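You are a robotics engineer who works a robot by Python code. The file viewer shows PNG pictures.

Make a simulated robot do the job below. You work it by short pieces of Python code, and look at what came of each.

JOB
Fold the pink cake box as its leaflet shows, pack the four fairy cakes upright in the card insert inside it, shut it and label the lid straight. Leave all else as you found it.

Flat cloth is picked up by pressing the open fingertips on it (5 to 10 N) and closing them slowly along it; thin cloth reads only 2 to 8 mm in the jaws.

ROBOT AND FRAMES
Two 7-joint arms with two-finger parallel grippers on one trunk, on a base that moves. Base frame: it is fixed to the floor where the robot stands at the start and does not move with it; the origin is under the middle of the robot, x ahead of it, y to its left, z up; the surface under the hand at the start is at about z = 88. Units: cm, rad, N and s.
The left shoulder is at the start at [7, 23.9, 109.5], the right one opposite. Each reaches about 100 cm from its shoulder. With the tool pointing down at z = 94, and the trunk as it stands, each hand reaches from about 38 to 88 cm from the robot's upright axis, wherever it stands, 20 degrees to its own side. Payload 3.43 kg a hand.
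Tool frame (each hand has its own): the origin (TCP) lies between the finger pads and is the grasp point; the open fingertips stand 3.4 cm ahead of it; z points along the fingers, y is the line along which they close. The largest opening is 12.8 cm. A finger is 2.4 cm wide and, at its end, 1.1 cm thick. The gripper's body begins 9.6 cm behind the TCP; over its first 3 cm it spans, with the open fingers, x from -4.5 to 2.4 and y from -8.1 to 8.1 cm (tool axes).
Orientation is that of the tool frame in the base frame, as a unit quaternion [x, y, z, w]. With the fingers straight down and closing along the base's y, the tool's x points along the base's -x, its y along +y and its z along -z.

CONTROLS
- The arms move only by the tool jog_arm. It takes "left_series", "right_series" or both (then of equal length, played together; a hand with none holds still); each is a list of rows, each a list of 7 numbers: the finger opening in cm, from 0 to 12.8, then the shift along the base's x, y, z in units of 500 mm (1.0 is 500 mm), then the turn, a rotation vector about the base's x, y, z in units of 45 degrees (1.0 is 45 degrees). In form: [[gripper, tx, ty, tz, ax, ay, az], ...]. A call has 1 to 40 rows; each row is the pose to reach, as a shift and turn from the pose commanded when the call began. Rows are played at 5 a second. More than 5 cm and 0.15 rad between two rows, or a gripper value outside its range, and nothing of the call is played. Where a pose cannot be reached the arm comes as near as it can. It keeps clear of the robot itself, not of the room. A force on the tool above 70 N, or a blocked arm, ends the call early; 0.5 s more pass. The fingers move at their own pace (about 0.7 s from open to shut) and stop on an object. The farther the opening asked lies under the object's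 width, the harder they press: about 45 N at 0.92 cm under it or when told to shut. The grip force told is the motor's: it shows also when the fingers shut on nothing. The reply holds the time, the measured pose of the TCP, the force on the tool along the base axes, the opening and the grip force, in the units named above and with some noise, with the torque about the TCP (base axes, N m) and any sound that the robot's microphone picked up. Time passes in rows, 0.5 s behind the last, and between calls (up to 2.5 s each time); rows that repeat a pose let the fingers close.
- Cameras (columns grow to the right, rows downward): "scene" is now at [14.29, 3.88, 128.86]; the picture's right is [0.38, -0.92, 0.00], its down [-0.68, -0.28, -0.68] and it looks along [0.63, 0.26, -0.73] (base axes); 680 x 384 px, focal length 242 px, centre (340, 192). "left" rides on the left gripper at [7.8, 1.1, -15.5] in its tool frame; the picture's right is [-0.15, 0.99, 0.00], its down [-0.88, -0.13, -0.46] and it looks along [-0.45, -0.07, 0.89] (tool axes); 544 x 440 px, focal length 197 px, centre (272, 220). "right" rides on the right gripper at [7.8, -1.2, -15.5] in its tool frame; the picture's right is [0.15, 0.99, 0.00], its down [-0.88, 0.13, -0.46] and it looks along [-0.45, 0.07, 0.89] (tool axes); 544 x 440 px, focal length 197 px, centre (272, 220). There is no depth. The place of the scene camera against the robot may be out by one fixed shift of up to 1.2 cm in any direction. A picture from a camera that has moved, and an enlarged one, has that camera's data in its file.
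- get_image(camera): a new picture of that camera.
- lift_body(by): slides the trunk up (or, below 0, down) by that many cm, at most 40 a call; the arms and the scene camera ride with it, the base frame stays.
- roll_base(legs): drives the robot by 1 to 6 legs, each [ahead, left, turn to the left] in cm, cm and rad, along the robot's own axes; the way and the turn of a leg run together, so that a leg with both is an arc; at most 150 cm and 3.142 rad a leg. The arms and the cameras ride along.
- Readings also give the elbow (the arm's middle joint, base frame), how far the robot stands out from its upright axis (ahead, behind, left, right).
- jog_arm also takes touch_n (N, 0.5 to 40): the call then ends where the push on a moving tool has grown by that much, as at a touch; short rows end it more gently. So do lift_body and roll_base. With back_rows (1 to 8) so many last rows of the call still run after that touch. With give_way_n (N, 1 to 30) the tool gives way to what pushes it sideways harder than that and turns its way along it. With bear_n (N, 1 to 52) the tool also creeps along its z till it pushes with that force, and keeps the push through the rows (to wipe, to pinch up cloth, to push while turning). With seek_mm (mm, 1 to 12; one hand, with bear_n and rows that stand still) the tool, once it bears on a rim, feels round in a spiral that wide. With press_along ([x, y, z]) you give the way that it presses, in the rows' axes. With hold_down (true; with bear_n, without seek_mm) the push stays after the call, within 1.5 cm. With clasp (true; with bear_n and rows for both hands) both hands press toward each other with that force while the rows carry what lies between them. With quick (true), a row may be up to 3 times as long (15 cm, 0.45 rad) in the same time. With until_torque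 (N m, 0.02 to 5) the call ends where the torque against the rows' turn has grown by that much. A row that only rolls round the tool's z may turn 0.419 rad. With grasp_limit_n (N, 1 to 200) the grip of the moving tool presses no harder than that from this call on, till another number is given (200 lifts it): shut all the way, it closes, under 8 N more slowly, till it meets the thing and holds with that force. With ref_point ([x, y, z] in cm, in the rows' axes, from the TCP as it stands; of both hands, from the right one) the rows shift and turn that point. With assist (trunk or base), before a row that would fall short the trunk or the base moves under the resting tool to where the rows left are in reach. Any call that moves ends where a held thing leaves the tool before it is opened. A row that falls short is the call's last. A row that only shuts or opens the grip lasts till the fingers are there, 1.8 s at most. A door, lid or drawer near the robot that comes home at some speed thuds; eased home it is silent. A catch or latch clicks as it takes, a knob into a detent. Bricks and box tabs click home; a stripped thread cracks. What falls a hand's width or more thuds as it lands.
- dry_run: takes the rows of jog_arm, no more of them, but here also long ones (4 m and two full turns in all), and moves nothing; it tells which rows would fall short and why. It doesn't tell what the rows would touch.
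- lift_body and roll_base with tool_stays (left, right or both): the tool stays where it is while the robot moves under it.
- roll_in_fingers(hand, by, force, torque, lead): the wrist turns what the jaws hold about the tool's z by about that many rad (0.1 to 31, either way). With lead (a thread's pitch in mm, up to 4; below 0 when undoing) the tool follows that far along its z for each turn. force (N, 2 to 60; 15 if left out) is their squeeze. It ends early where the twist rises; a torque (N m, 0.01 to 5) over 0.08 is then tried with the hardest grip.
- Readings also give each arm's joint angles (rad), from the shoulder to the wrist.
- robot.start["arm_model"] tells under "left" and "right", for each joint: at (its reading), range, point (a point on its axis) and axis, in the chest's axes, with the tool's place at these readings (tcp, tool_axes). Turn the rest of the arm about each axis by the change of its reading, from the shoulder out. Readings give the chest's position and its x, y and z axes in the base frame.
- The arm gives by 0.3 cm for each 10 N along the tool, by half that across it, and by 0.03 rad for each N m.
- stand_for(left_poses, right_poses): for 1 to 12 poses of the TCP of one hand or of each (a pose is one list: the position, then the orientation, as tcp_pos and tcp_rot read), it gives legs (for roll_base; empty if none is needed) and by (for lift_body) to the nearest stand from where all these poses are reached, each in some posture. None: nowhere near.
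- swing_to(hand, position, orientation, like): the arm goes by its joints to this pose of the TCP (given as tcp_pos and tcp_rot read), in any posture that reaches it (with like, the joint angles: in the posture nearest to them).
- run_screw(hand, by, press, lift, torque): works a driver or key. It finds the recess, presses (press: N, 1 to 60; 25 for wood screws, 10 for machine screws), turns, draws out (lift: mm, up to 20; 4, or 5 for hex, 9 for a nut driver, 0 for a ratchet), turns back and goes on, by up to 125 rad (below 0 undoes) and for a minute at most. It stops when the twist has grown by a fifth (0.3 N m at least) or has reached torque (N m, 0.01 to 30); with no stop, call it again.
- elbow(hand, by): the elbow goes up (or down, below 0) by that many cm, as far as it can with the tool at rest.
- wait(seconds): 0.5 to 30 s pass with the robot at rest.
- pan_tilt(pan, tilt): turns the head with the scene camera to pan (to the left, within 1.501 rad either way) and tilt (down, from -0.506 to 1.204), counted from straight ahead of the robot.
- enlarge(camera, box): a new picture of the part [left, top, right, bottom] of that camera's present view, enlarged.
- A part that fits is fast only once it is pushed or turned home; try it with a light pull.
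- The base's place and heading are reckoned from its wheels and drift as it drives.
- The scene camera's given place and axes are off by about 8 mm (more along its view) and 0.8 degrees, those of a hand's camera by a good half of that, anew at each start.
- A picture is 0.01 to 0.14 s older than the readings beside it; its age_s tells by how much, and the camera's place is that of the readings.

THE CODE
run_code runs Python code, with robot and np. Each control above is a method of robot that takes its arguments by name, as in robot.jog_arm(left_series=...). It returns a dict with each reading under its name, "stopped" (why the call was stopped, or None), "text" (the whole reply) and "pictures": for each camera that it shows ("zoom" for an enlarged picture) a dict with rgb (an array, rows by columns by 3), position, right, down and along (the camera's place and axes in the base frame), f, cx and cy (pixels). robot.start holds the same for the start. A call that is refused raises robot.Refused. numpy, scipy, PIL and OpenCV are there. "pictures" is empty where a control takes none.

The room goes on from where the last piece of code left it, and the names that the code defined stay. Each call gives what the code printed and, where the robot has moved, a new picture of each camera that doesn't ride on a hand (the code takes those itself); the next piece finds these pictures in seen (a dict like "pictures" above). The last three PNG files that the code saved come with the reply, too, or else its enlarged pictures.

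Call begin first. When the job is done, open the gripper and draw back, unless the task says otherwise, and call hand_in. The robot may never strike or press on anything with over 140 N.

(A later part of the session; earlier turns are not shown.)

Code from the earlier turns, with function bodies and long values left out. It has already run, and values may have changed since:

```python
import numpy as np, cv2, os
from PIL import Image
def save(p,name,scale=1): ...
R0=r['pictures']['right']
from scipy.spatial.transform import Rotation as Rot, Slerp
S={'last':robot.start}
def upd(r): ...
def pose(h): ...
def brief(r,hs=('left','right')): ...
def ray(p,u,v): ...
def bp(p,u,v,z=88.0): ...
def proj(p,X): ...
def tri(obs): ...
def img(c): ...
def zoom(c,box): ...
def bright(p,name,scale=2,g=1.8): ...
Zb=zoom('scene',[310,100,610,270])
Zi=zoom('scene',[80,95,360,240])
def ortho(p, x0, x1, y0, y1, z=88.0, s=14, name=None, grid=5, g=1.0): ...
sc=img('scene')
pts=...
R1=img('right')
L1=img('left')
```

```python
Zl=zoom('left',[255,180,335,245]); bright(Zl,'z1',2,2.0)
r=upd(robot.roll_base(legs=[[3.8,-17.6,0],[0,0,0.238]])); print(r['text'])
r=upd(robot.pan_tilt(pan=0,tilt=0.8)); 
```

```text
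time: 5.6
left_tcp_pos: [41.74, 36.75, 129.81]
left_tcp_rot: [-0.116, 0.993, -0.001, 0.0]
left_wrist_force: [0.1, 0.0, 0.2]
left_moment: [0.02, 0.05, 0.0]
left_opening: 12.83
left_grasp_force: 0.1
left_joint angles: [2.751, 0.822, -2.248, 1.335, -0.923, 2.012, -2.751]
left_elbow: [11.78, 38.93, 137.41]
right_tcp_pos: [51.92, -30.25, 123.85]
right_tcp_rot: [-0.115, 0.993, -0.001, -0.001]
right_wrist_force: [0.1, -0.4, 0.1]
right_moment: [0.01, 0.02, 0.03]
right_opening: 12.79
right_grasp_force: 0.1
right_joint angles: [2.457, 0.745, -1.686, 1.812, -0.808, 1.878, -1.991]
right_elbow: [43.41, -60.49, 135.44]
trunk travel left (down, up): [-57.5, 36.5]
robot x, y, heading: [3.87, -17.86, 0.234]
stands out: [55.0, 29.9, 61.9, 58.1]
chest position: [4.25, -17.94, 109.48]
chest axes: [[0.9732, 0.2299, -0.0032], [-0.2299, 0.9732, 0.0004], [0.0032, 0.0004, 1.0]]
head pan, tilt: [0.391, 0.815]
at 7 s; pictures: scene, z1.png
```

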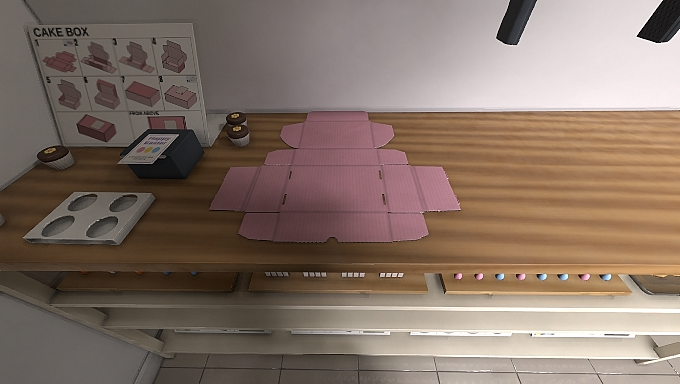

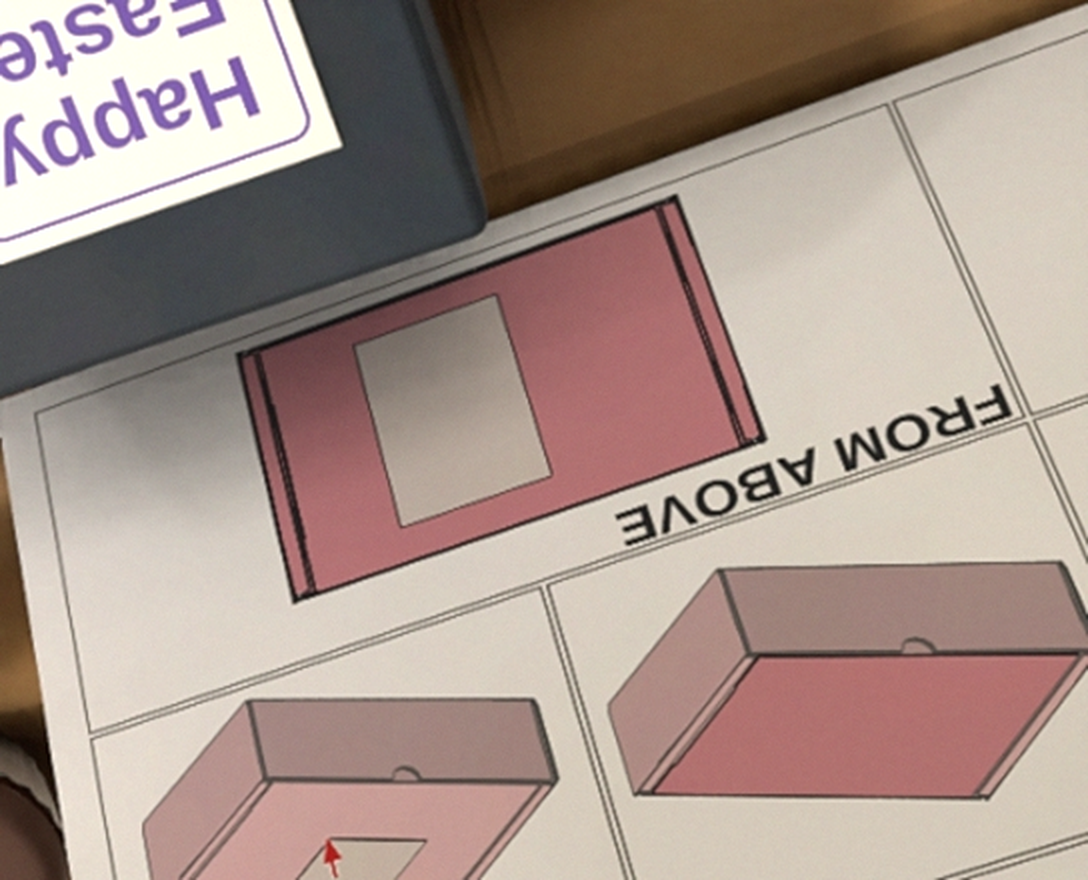

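```python
Hm=cv2.getPerspectiveTransform(np.float32([[238,354],[677,196],[765,440],[295,601]]),np.float32([[-8.1,-12.2],[-8.1,12.2],[8.1,12.2],[8.1,-12.2]]))
lab=cv2.perspectiveTransform(np.float32([[[355,346],[497,294],[552,475],[402,527]]]),Hm)[0]; print(lab,lab.mean(0))
TH=0.236; O=np.array([3.87,-17.86,88.0]); RW=Rot.from_rotvec([0,0,TH])
def toW(p): return RW.inv().apply(np.array(p,float)-O)
def toB(p): return RW.apply(np.array(p,float))+O
def camW(p):
    q=dict(p); q['position']=toW(p['position'])
    for k in ('right','down','along'): q[k]=RW.inv().apply(np.array(p[k],float))
    return q
def img(c): return camW(robot.get_image(camera=c)['pictures'][c])
def zoom(c,box): return camW(robot.enlarge(camera=c,box=[int(b) for b in box])['pictures']['zoom'])
def pose(h):
    r=S['last']; return toW(r[h+'_tcp_pos']),RW.inv()*Rot.from_quat(r[h+'_tcp_rot'])
def force(h): return RW.inv().apply(np.array(S['last'][h+'_wrist_force'],float))
def brief(r=None,hs=('left','right')):
    r=r or S['last']
    for h in hs:
        p,R=pose(h);M=R.as_matrix()
        print(h,'p',np.round(p,2),'y',np.round(M[:,1],2),'z',np.round(M[:,2],2),'F',np.round(force(h),1),'M',np.round(RW.inv().apply(r[h+'_moment']),2),'op',r[h+'_opening'],'gf',r[h+'_grasp_force'])
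    if r.get('stopped'): print('STOPPED:',r['stopped'])
    for l in r['text'].split('\n'):
        k=l.split(':')[0]
        if (k not in r and 'allow a turn' not in l) or 'sound' in l or 'heard' in l: print('  >',l)
def ori(z,y):
    z=np.array(z,float);z/=np.linalg.norm(z);y=np.array(y,float);y-=z*(y@z);y/=np.linalg.norm(y)
    return Rot.from_matrix(np.stack([np.cross(y,z),y,z],1))
G={'left':12.8,'right':12.8}
C={'left':None,'right':None}   # commanded pose if known
def start(h):
    p,R=pose(h)
    if C[h] is not None and np.linalg.norm(C[h][0]-p)<1.2 and (C[h][1]*R.inv()).magnitude()<0.06: return C[h]
    return p,R
def fill(h,wps):
    p,R=start(h);g=G[h];out=[(p,R,g)]
    for w in wps:
        w=list(w)+[None]*(3-len(w))
        p=p if w[0] is None else np.array(w[0],float); R=R if w[1] is None else w[1]; g=g if w[2] is None else w[2]
        out.append((p,R,g))
    return out
def plan(L=None,Rr=None,step=3.0,astep=0.12):
    W={h:fill(h,w) for h,w in (('left',L),('right',Rr)) if w}
    n=max(len(w) for w in W.values())
    for h in W: W[h]+= [W[h][-1]]*(n-len(W[h]))
    out={h:[] for h in W}
    for i in range(1,n):
        k=1
        for h in W:
            a,b=W[h][i-1],W[h][i]
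            k=max(k,int(np.ceil(np.linalg.norm(b[0]-a[0])/step-1e-6)),int(np.ceil((b[1]*a[1].inv()).magnitude()/astep-1e-6)))
        for h in W:
            a,b=W[h][i-1],W[h][i]; rv=(b[1]*a[1].inv()).as_rotvec()
            for j in range(1,k+1):
                t=j/k; out[h].append((a[0]+(b[0]-a[0])*t,Rot.from_rotvec(rv*t)*a[1],a[2]+(b[2]-a[2])*t))
    return {h:W[h][0] for h in W},out
def torows(s,seq):
    return [[float(np.clip(g,0,12.8))]+[float(x) for x in RW.apply(p-s[0])/50]+[float(x) for x in RW.apply((R*s[1].inv()).as_rotvec())/(np.pi/4)] for p,R,g in seq]
def go(L=None,Rr=None,step=3.0,astep=0.12,quiet=False,**kw):
    s,out=plan(L,Rr,step,astep)
    n=len(next(iter(out.values())));i=0
    while i<n:
        j=min(n,i+40)
        # keep the turn of one call well under pi
        for h in out:
            for k in range(i,j):
                if (out[h][k][1]*s[h][1].inv()).magnitude()>2.6: j=k;break
        args={h+'_series':torows(s[h],out[h][i:j]) for h in out}
        r=upd(robot.jog_arm(**args,**kw))
        for h in out:
            s[h]=out[h][j-1]; G[h]=s[h][2]
            C[h]=None if (r['stopped'] or 'bear_n' in kw or 'give_way_n' in kw) else s[h][:2]
        if r['stopped']: break
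        i=j
        if i<n and not quiet:
            for l in r['text'].split('\n'):
                if l.split(':')[0] not in r and 'allow a turn' not in l or 'sound' in l: print('  >',l)
    if not quiet: brief(r,list(out))
    return r
def mv(h,wps,**kw):
    return go(L=wps,**kw) if h=='left' else go(Rr=wps,**kw)
def dry(L=None,Rr=None):
    s,out=plan(L,Rr,1000,3)
    r=robot.dry_run(**{h+'_series':torows(s[h],out[h]) for h in out}); print(r['text'])
DOWN=ori([0,0,-1],[0,1,0])
brief()
go(L=[([48,28,30],DOWN)],Rr=[([52,-6,22],DOWN)])
R2=img('right'); save(R2,'r',2)
sc=img('scene')
ortho(R2,32,72,-34,34,z=0.2,s=18,name='o1');ortho(sc,32,96,-34,34,z=0.2,s=16,name='o2');
```

```text
[[-5.934158  -6.0217366]
 [-6.009475   1.858802 ]
 [ 5.951033   1.8631238]
 [ 5.965645  -6.041946 ]] [-0.00673878 -2.0854392 ]
left p [49.68 44.51 41.78] y [ 0.  1. -0.] z [-0. -0. -1.] F [ 0.1 -0.1  0.9] M [0.02 0.04 0.  ] op 12.83 gf 0.1
right p [ 43.81 -23.25  35.86] y [ 0.01  1.   -0.  ] z [-0. -0. -1.] F [-0.8 -0.3 -0.1] M [ 0.02 -0.01  0.02] op 12.79 gf 0.0
left p [47.97 28.14 30.18] y [ 0.  1. -0.] z [-0. -0. -1.] F [ 0.1 -0.2  0.3] M [-0.05 -0.02  0.05] op 12.83 gf 0.1
right p [52.13 -5.86 22.11] y [-0.  1.  0.] z [ 0.  0. -1.] F [-0.1  0.1 -0.5] M [-0.02 -0.01 -0.01] op 12.79 gf 0.0
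at 10 s; pictures: scene, r.png, o1.png, o2.png
```

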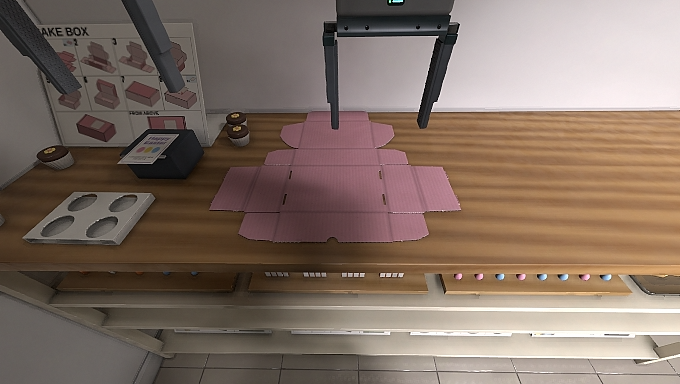

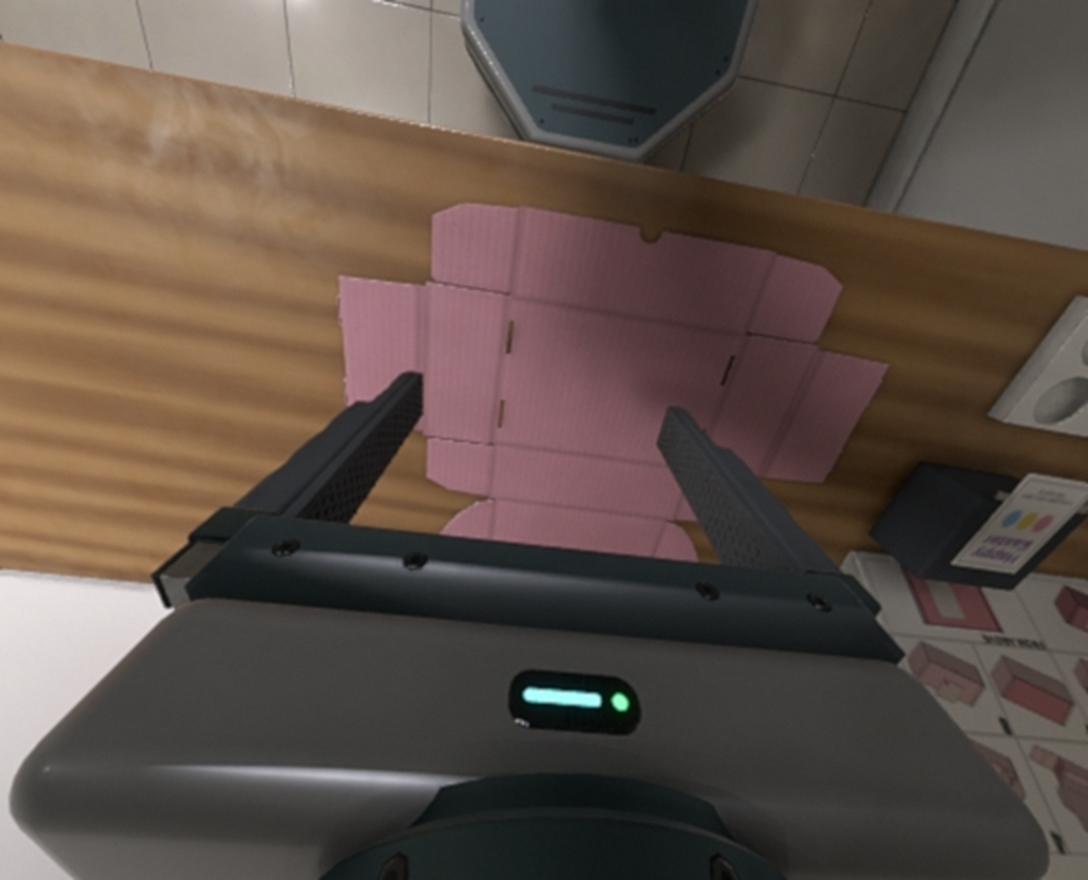

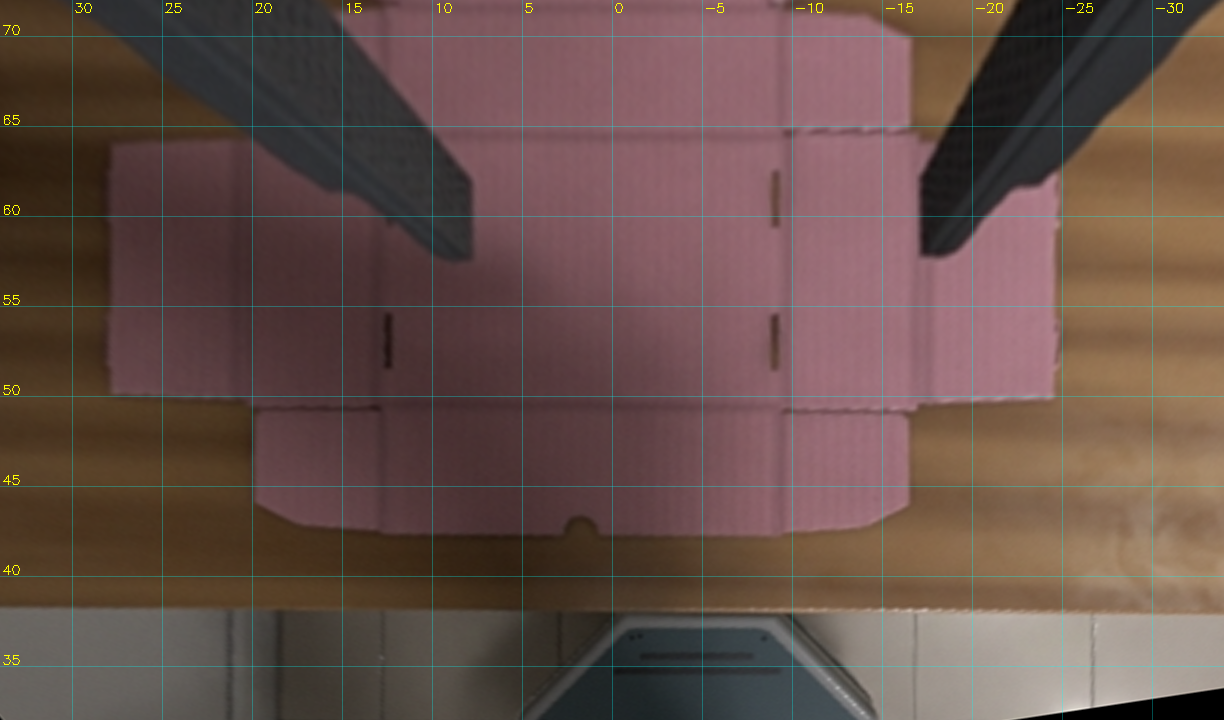

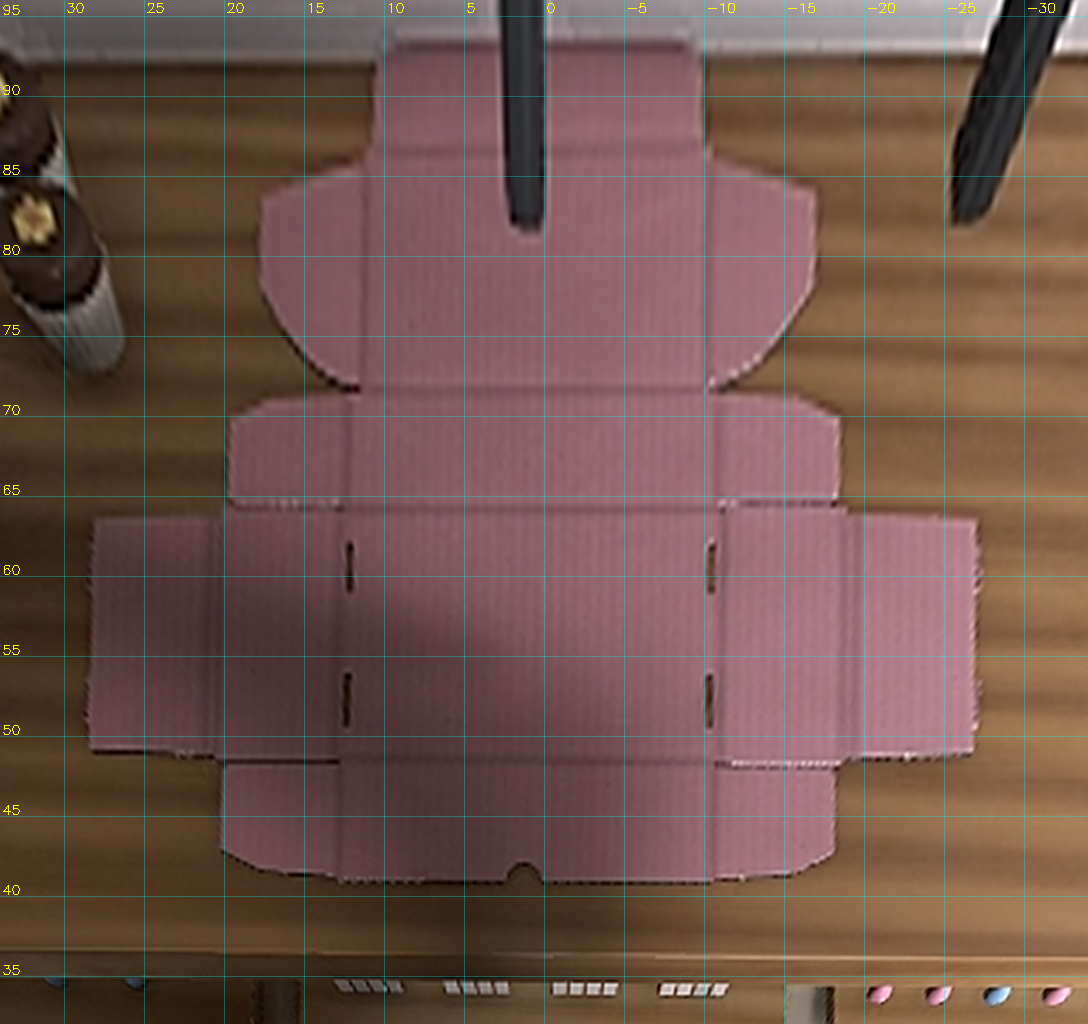

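```python
go(Rr=[([45,-24,8],DOWN,0)])
go(Rr=[([45,-24,1],DOWN,0)],step=0.4,touch_n=3)
r=upd(robot.wait(seconds=0.5)); brief(r,['right'])
go(Rr=[([45,-24,8],DOWN,0),([57,0,8],DOWN,0)])
R3=img('right'); save(R3,'r',2)
go(Rr=[([57,0,1],DOWN,0)],step=0.4,touch_n=3)
r=upd(robot.wait(seconds=0.5)); brief(r,['right'])
Zs=zoom('scene',[270,130,400,215]); save(Zs,'z',2)
```

```text
right p [ 45.15 -23.98   8.09] y [-0.  1.  0.] z [ 0.  0. -1.] F [-0.9  0.3 -0.1] M [ 0.03 -0.02 -0.01] op 0.01 gf 33.4
right p [ 45.09 -24.09   3.36] y [-0.  1.  0.] z [ 0.  0. -1.] F [-0.4  0.1 -0.2] M [0.   0.01 0.04] op 0.01 gf 33.6
STOPPED: stopped in row 14 (right hand): the force on the tool changed by as much as was asked; the commanded pose now lies on the row's line, as far along as the tool got
right p [ 45.07 -24.08   3.37] y [-0.  1.  0.] z [ 0.  0. -1.] F [ 1.  -0.8  0.4] M [-0.01  0.02 -0.03] op 0.01 gf 34.2
right p [56.98  0.35  8.05] y [ 0.01  1.   -0.  ] z [-0. -0. -1.] F [-0.1  0.2 -0.1] M [ 0.03 -0.01  0.  ] op 0.01 gf 33.1
right p [57.02  0.11  3.61] y [ 0.01  1.   -0.  ] z [-0. -0. -1.] F [-0.6  0.4  0.5] M [-0.01  0.02  0.01] op 0.01 gf 33.4
STOPPED: stopped in row 13 (right hand): the force on the tool changed by as much as was asked; the commanded pose now lies on the row's line, as far along as the tool got
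right p [57.03  0.11  3.61] y [ 0.01  1.   -0.  ] z [-0. -0. -1.] F [-0.7 -0.2  0. ] M [0. 0. 0.] op 0.01 gf 33.0
at 22 s; pictures: scene, r.png, z.png
```

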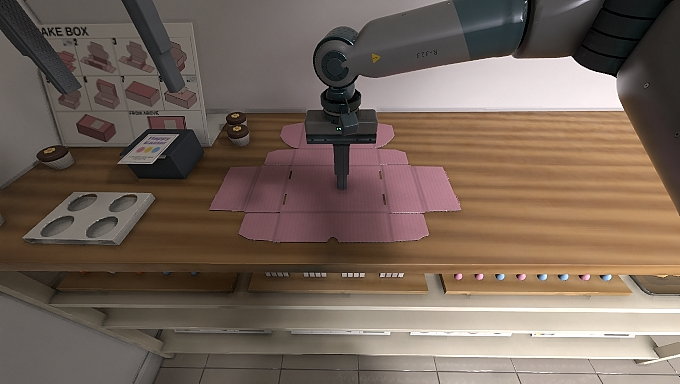

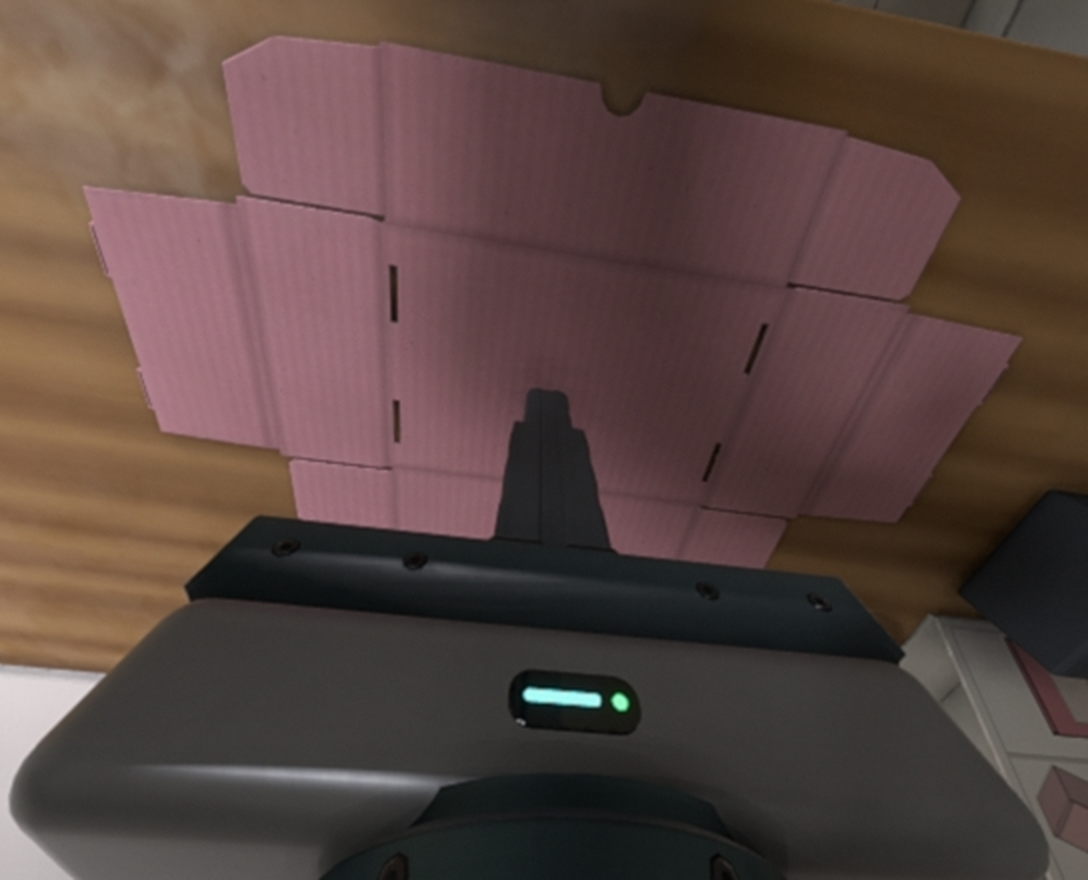

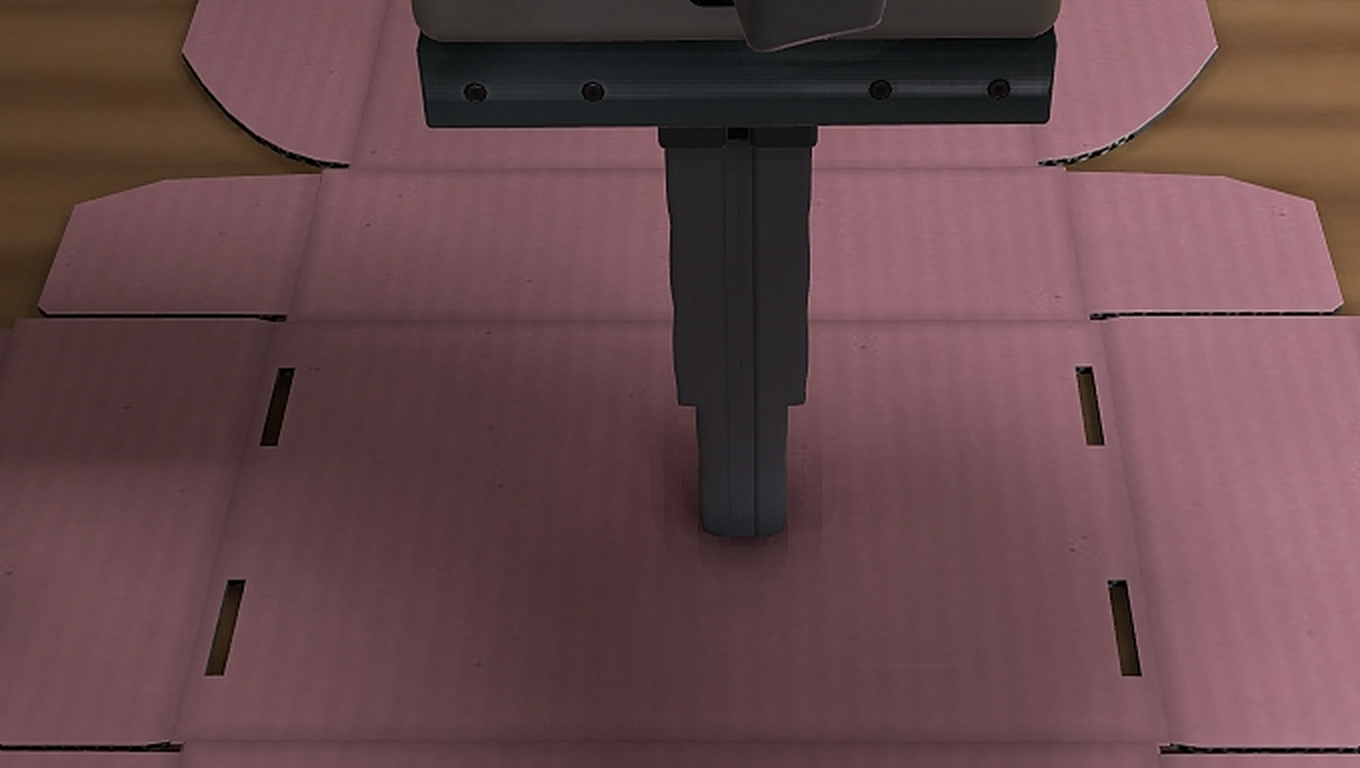

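```python
def yaw(a,R=None): return Rot.from_rotvec([0,0,np.radians(a)])*(R if R is not None else DOWN)
def rx(a): return Rot.from_rotvec([np.radians(a),0,0])
def ry(a): return Rot.from_rotvec([0,np.radians(a),0])
def rz(a): return Rot.from_rotvec([0,0,np.radians(a)])
views=[]
def snap(h):
    upd(robot.wait(seconds=0.5))
    p=img(h); p['cam']=h; views.append(p); return p
go(Rr=[([57,0,8],DOWN,0)],quiet=True)
for P,R in [([62,0,9],DOWN),([66,0,16],DOWN),([58,-3,12],yaw(40)),([62,-8,12],yaw(70)),([60,3,12],yaw(-30)),([58,0,12],ry(-25)*DOWN),([75,0,14],DOWN)]:
    go(Rr=[(P,R,0)],quiet=True); snap('right')
brief()
go(Rr=[([50,-30,25],DOWN,0)],quiet=True)
for P,R in [([62,2,9],DOWN),([66,2,16],DOWN),([58,5,12],yaw(-40)),([62,10,12],yaw(-70)),([60,0,12],yaw(30)),([58,2,12],ry(-25)*DOWN),([75,2,14],DOWN)]:
    go(L=[(P,R,0)],quiet=True); snap('left')
brief()
go(L=[([50,28,28],DOWN,0)],quiet=True)
upd(robot.wait(seconds=0.5))
for b in ([200,100,480,258],):
    p=zoom('scene',b);p['cam']='scene';views.append(p)
ims=[ortho(v,38,94,-30,32,z=0.27,s=5,grid=0) for v in views]
ims+= [ims[0]*0]*(16-len(ims))
Image.fromarray(np.vstack([np.hstack(ims[i*4:i*4+4]) for i in range(4)])).save('o1.png')
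ortho(views[0],38,72,-30,32,z=0.27,s=22,name='o2');
```

```text
left p [48.11 28.19 30.02] y [ 0.  1. -0.] z [-0. -0. -1.] F [ 0.3 -0.7 -0.4] M [ 0.01 -0.    0.  ] op 12.83 gf 0.1
right p [75.05  0.   13.95] y [0. 1. 0.] z [ 0.  0. -1.] F [-0.7  0.6  0.3] M [-0.01  0.02 -0.02] op 0.01 gf 33.6
left p [75.27  2.05 13.93] y [-0.  1. -0.] z [-0. -0. -1.] F [-0.5  0.6  0.8] M [-0.    0.04 -0.01] op 0.0 gf 35.1
right p [ 49.96 -30.06  25.18] y [-0.    1.    0.01] z [-0.    0.01 -1.  ] F [-0.9 -0.3 -0.1] M [ 0.03  0.01 -0.01] op 0.01 gf 33.0
at 66 s; pictures: scene, o1.png, o2.png
```

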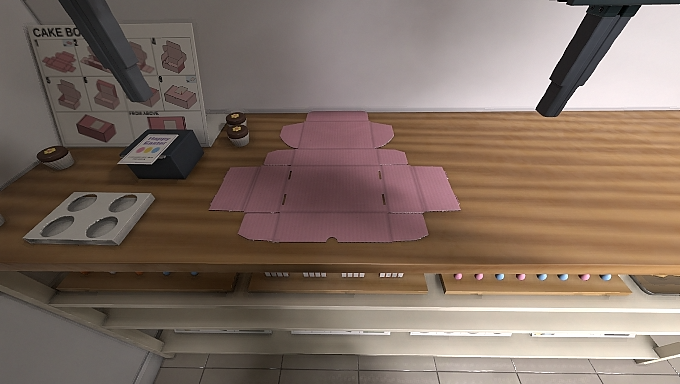

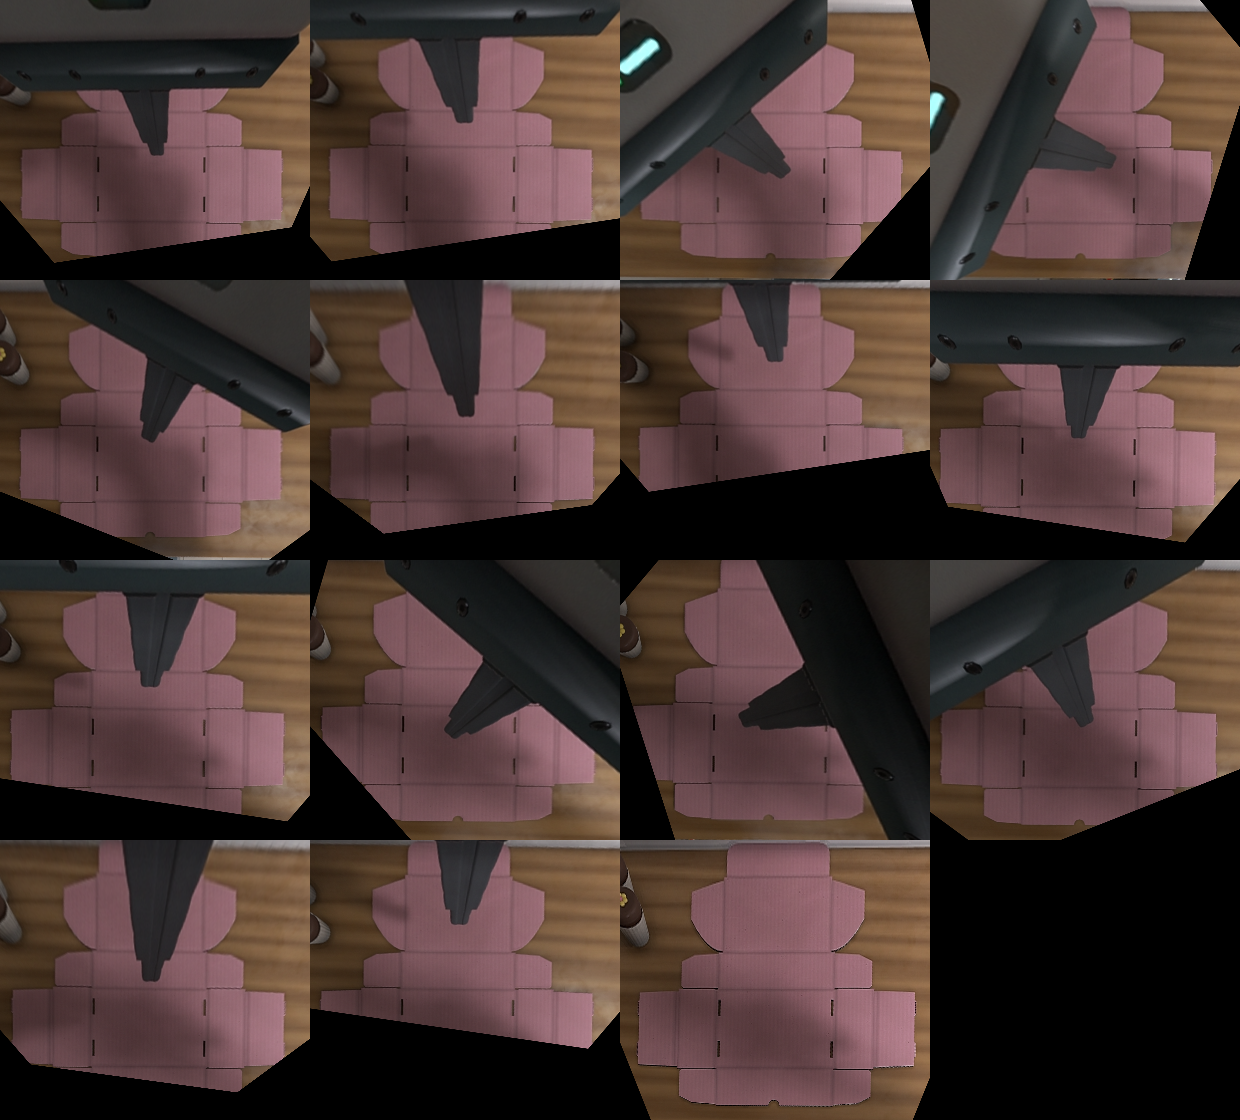

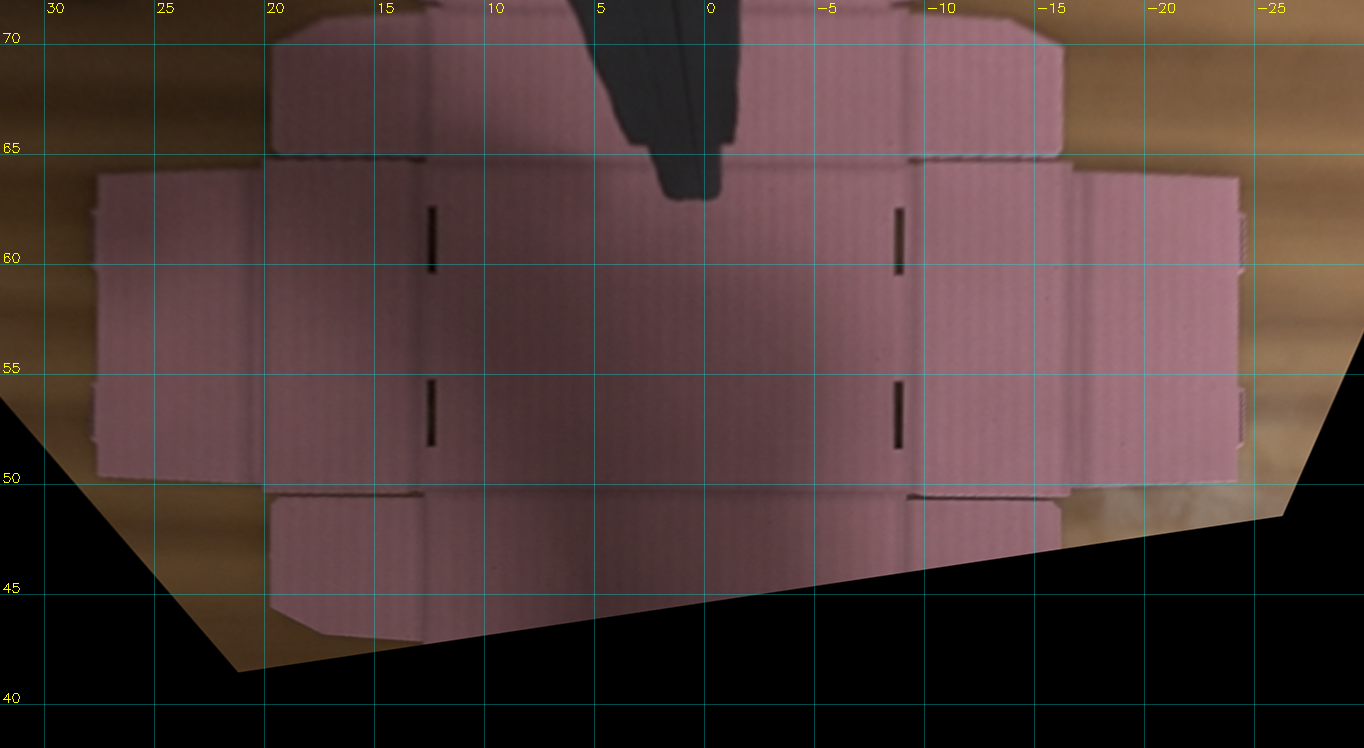

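```python
from scipy.optimize import least_squares
def pinkness(o):
    o=o.astype(np.float32)+1
    f=(o[...,2]-o[...,1])/o.sum(-1)
    return np.clip((f+0.06)/0.075,0,1)
s=20;X0,X1,Y0,Y1=36,96,-32,33;ZC=0.27
def valid(p):
    q=dict(p);q['rgb']=np.full_like(p['rgb'],255)
    return ortho(q,X0,X1,Y0,Y1,z=ZC,s=s,grid=0)[...,0]>250
ors=[ortho(v,X0,X1,Y0,Y1,z=ZC,s=s,grid=0) for v in views]
pk=[cv2.GaussianBlur(pinkness(o),(0,0),1.5) for o in ors]
vs=[]
for o,v in zip(ors,views):
    of=o.astype(float); sat=(of.max(-1)-of.min(-1))/(of.max(-1)+1)
    grey=cv2.morphologyEx(((of[...,0]-of[...,1])/(of.sum(-1)+1)<0.035).astype(np.uint8),cv2.MORPH_OPEN,np.ones((9,9),np.uint8))>0
    vs.append(valid(v)&~grey)
ref=pk[-1]
kp=np.array([(61,12.2),(52.3,12.4),(61,-10.3),(52.3,-10.2),(63.7,28),(49.1,28.4),(63.6,-27),(49,-26.8),(69.8,19.6),(69.8,-18.4),(42.7,20.2),(42.7,-18.1),(41.6,1.3),(71.6,12),(71.5,-11),(83.6,17.7),(84,-16.9),(86,10.9),(86,-10.1),(48.4,20.3),(48.3,-18.3),(64.4,19.9),(64.4,-18.7)])
def topx(x,y): return np.array([(Y1-y)*s,(X1-x)*s])
obs=[];hw=30 ;sr=58
for j,(x,y) in enumerate(kp):
    u,v=np.round(topx(x,y)).astype(int); hw=40 if j<4 else 28
    T=ref[v-hw:v+hw,u-hw:u+hw]
    for i,p in enumerate(views):
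        P=np.pad(pk[i],200,mode='edge'); W=P[200+v-hw-sr:200+v+hw+sr,200+u-hw-sr:200+u+hw+sr]
        m=cv2.matchTemplate(W,T,cv2.TM_CCOEFF_NORMED);_,mx,_,loc=cv2.minMaxLoc(m)
        uu,vv=u+loc[0]-sr,v+loc[1]-sr
        if mx>(0.7 if j<4 else 0.88) and vs[i][max(0,vv-hw):vv+hw,max(0,uu-hw):uu+hw].mean()>0.97:
            obs.append((i,j,proj(p,[X1-vv/s,Y1-uu/s,ZC])))
print(len(obs))
def corr(p,c):
    B=np.stack([p['right'],p['down'],p['along']],1)
    B2=B@Rot.from_rotvec(c[3:6]).as_matrix()
    q=dict(p);q['position']=p['position']+B@c[:3];q['right'],q['down'],q['along']=B2.T
    if len(c)>6: q['f']=p['f']*(1+c[6])
    return q
names=['left','right','scene']
def res(x):
    cs={n:x[7*k:7*k+7] for k,n in enumerate(names)};P=x[21:].reshape(-1,2)
    vv=[corr(v,cs[v['cam']]) for v in views]
    r=[(proj(vv[i],[*P[j],ZC])-uv)*(200/views[i]['f']) for i,j,uv in obs]
    pri=[cs[n]/np.array([1,1,1,.02,.02,.02,.002]) for n in names]
    return np.concatenate([np.ravel(r)/0.5,np.ravel(pri)])
sol=least_squares(res,np.r_[np.zeros(21),kp.ravel()],loss='soft_l1')
CAL={n:sol.x[7*k:7*k+7] for k,n in enumerate(names)}
for n in names: print(n,np.round(CAL[n],3))
rr=res(sol.x)[:2*len(obs)].reshape(-1,2)*.5
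for i in range(len(views)):
    e=np.array([rr[k] for k,o in enumerate(obs) if o[0]==i]); print(i,len(e),np.round(e.mean(0),2),np.round(np.sqrt((e**2).mean()),2))
ortho(corr(views[-1],CAL['scene']),38,94,-30,32,z=ZC,s=20,name='o1',g=1.2);
ortho(corr(views[8],CAL['left']),38,94,-30,32,z=ZC,s=20,name='o2',g=1.2);
```

```text
232
left [-0.22   0.108  0.705 -0.001 -0.007 -0.004 -0.001]
right [ 1.420e-01 -1.960e-01 -1.457e+00 -5.000e-03 -7.000e-03 -1.000e-03
  2.700e-02]
scene [-1.460e-01 -1.710e-01  2.044e+00  6.000e-03 -1.200e-02  1.000e-03
 -0.000e+00]
0 16 [0.33 0.62] 11.76
1 19 [-1.94  2.58] 7.46
2 14 [-2.67  0.39] 7.11
3 12 [-1.37 -1.73] 3.84
4 16 [-0.    1.54] 5.71
5 18 [ 0.45 -0.66] 3.33
6 14 [ 0.89 -0.22] 3.88
7 14 [ 3.43 -0.79] 12.57
8 18 [ 3.58 -0.52] 10.09
9 12 [3.38 2.23] 8.82
10 12 [ 1.03 -1.  ] 5.32
11 14 [-1.66  0.11] 5.74
12 16 [-0.09 -0.76] 2.34
13 14 [ 1.38 -1.22] 8.47
14 23 [ 0.25 -0.01] 2.7
at 66 s; pictures: o1.png, o2.png
```

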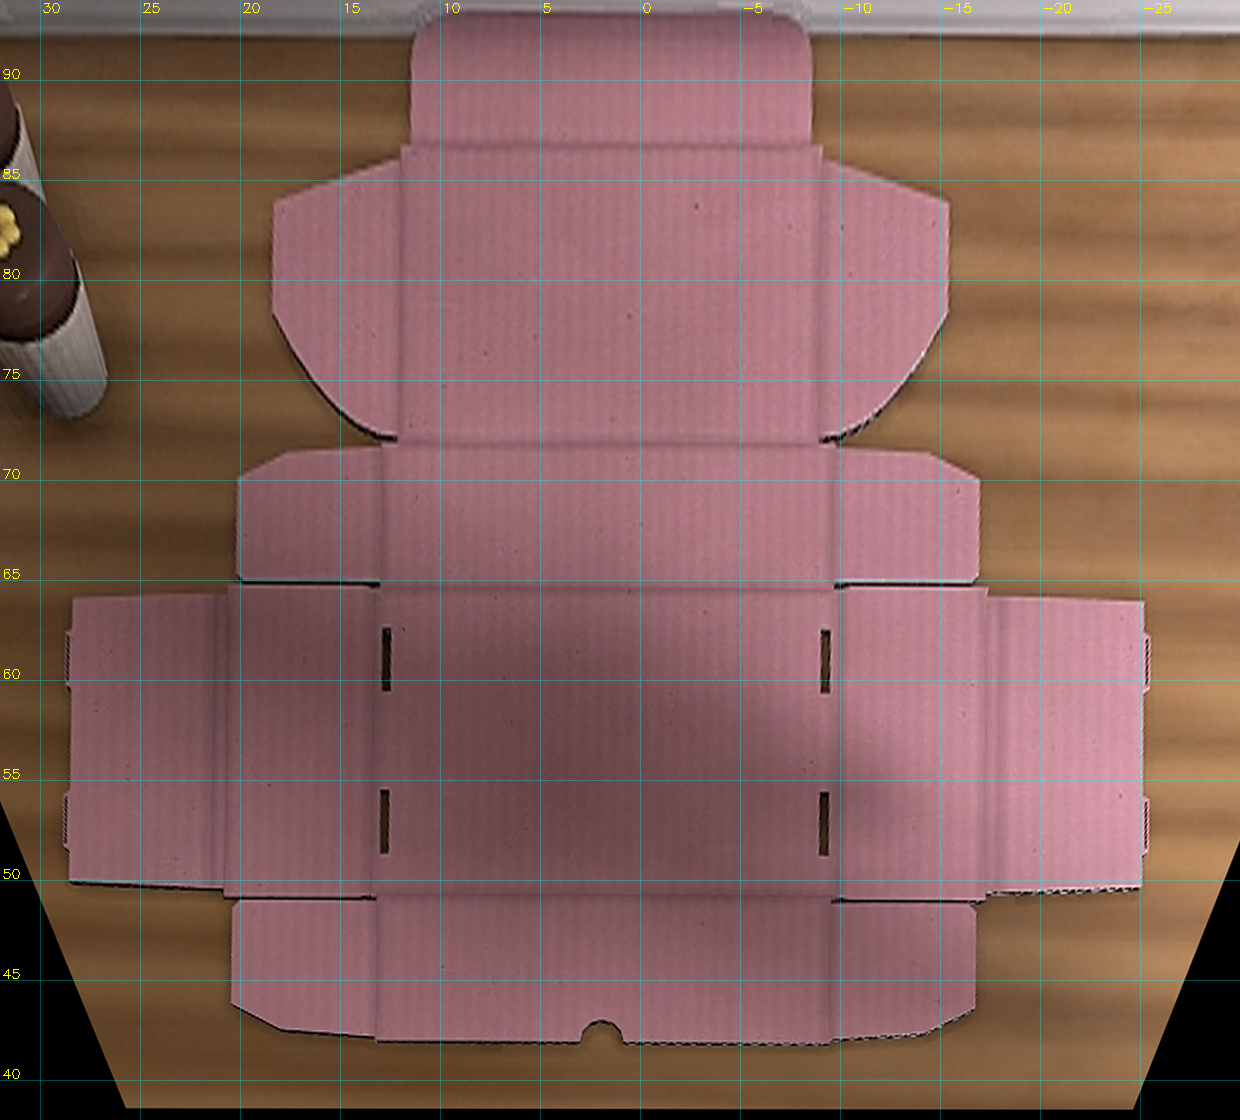

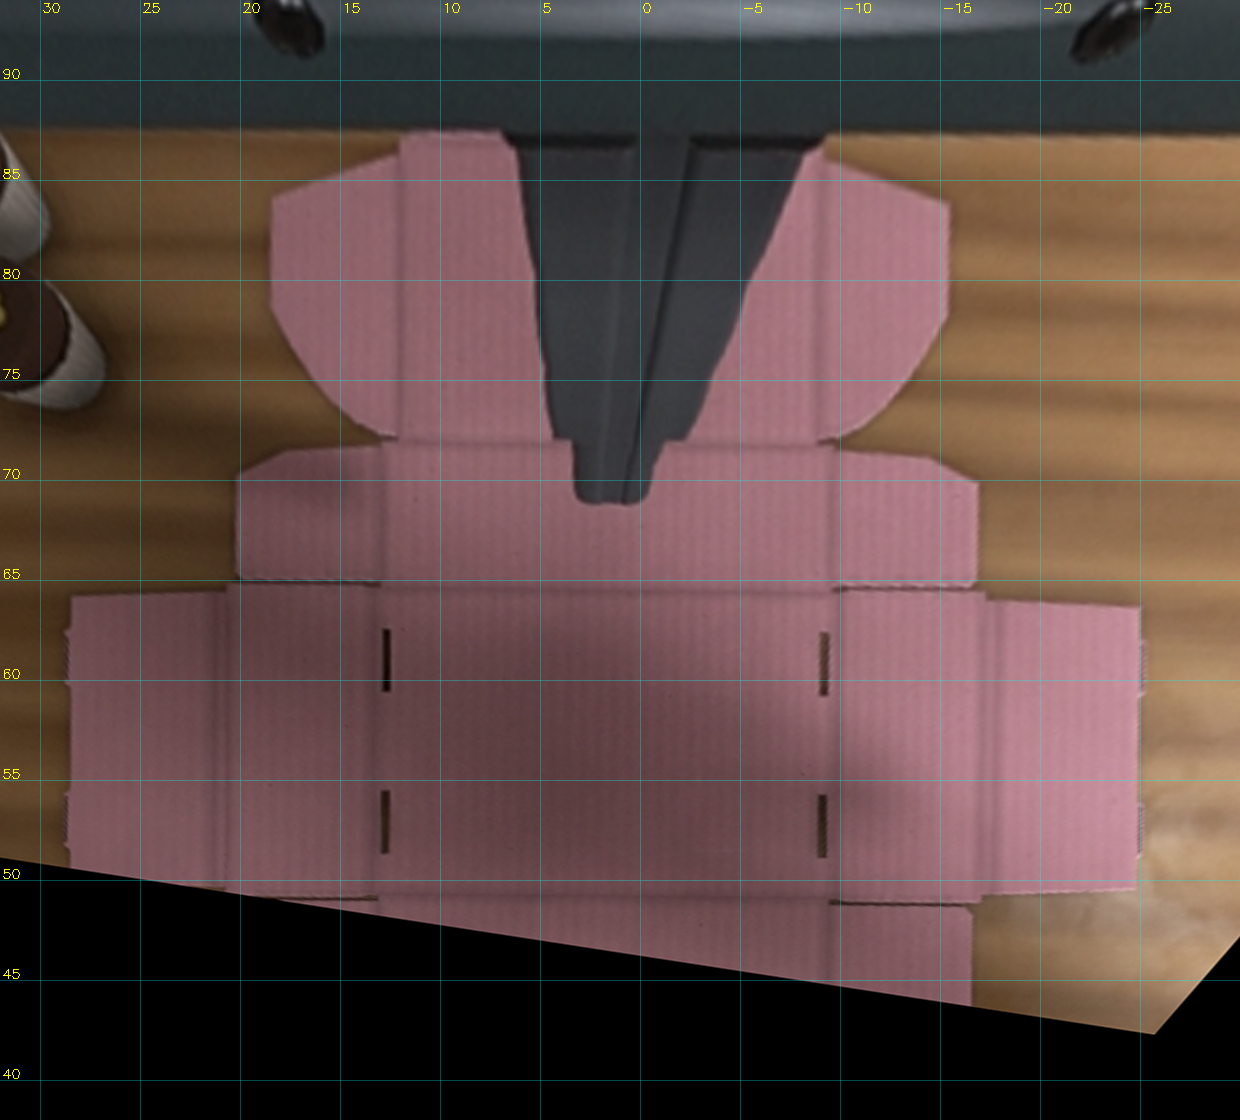

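```python
kp=np.array([(61,12.7),(53,12.8),(61,-9.3),(53,-9.2),(64.1,28.3),(49.9,28.5),(63.9,-25.2),(49.6,-25.1),(70.1,20.1),(70,-17),(43.8,20.4),(43.6,-16.8),(42.6,1.9),(71.8,12.5),(71.8,-9.5),(83.9,18.3),(83.9,-15.4),(86.2,11.8),(86.2,-8.9),(49.2,20.6),(49,-17),(64.8,20.3),(64.7,-17.1)])
for it in range(2):
    cv_=[corr(v,CAL[v['cam']]) for v in views]
    ors=[ortho(v,X0,X1,Y0,Y1,z=ZC,s=s,grid=0) for v in cv_]
    pk=[cv2.GaussianBlur(pinkness(o),(0,0),1.5) for o in ors]
    gr=[cv2.GaussianBlur(np.log(o.astype(np.float32).sum(-1)+10),(0,0),1.5) for o in ors]
    vs=[]
    for o,v in zip(ors,cv_):
        of=o.astype(float)
        grey=cv2.morphologyEx(((of[...,0]-of[...,1])/(of.sum(-1)+1)<0.035).astype(np.uint8),cv2.MORPH_OPEN,np.ones((11,11),np.uint8))>0
        vs.append(valid(v)&~grey)
    obs=[];sr=14
    for j,(x,y) in enumerate(kp):
        u,v=np.round(topx(x,y)).astype(int); hw=40 if j<4 else 22
        src=gr if j<4 else pk
        T=src[-1][v-hw:v+hw,u-hw:u+hw]
        for i,p in enumerate(cv_):
            P=np.pad(src[i],200,mode='edge'); W=P[200+v-hw-sr:200+v+hw+sr,200+u-hw-sr:200+u+hw+sr]
            m=cv2.matchTemplate(W,T,cv2.TM_CCOEFF_NORMED);_,mx,_,loc=cv2.minMaxLoc(m)
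            if min(loc)==0 or max(loc)==2*sr: continue
            uu,vv=u+loc[0]-sr,v+loc[1]-sr
            if mx>(0.7 if j<4 else 0.88) and vs[i][max(0,vv-hw):vv+hw,max(0,uu-hw):uu+hw].mean()>0.97:
                obs.append((i,j,proj(p,[X1-vv/s,Y1-uu/s,ZC])))
    x0=np.r_[np.concatenate([CAL[n] for n in names]),kp.ravel()]
    for rep in range(2):
        def res(x):
            cs={n:np.r_[x[7*k:7*k+6],0] for k,n in enumerate(names)};P=x[21:].reshape(-1,2)
            vv=[corr(v,cs[v['cam']]) for v in views]
            r=[(proj(vv[i],[*P[j],ZC])-uv)*(200/views[i]['f']) for i,j,uv in obs]
            pri=[x[7*k:7*k+7]/np.array([1,1,1,.02,.02,.02,.002]) for k in range(3)]
            return np.concatenate([np.ravel(r)/0.5,np.ravel(pri)])
        sol=least_squares(res,x0,loss='soft_l1');x0=sol.x
        rr=res(sol.x)[:2*len(obs)].reshape(-1,2)*.5
        if rep==0: obs=[o for o,e in zip(obs,rr) if np.linalg.norm(e)<2]
    CAL={n:sol.x[7*k:7*k+6] for k,n in enumerate(names)}
    for n in names: print(n,np.round(CAL[n],3).tolist())
    CAL={n:np.r_[CAL[n],0] for n in names}
    print(len(obs),np.sqrt((rr**2).mean()))
for i in range(len(views)):
    e=np.array([rr[k] for k,o in enumerate(obs) if o[0]==i]); print(i,len(e),np.round(e.mean(0),2),np.round(np.sqrt((e**2).mean()),2))
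def img(c): return corr(camW(robot.get_image(camera=c)['pictures'][c]),CAL[c])
def zoom(c,box): return corr(camW(robot.enlarge(camera=c,box=[int(b) for b in box])['pictures']['zoom']),CAL[c])
ortho(corr(views[-1],CAL['scene']),38,94,-30,32,z=ZC,s=20,name='o1',g=1.2);
bright(zoom('scene',[290,100,390,156]),'z1',2,1.1)
```

```text
left [-0.328, 0.16, 0.736, 0.0, -0.004, -0.005]
right [-0.21, -0.151, -0.808, -0.005, 0.001, 0.005]
scene [0.139, 0.036, 2.337, 0.009, -0.017, 0.004]
227 0.5580630103606664
left [-0.329, 0.148, 0.735, -0.0, -0.005, -0.005]
right [-0.206, -0.168, -0.814, -0.005, 0.001, 0.005]
scene [0.123, 0.012, 2.335, 0.009, -0.017, 0.004]
226 0.5420605911523063
0 16 [0.67 0.39] 0.6
1 19 [-0.45  0.09] 0.52
2 14 [ 0.13 -0.02] 0.29
3 11 [-0.31 -0.88] 0.73
4 15 [-0.35  0.22] 0.39
5 17 [ 0.77 -0.55] 0.76
6 14 [-0.45 -0.  ] 0.54
7 15 [-0.48 -0.27] 0.46
8 18 [-0.02  0.1 ] 0.36
9 13 [0.47 0.21] 0.43
10 12 [-0.69 -0.17] 0.62
11 14 [0.6  0.48] 0.65
12 16 [ 0.83 -0.25] 0.71
13 9 [-0.79 -0.02] 0.74
14 23 [-0.    0.01] 0.16
at 66 s; pictures: o1.png, z1.png
```

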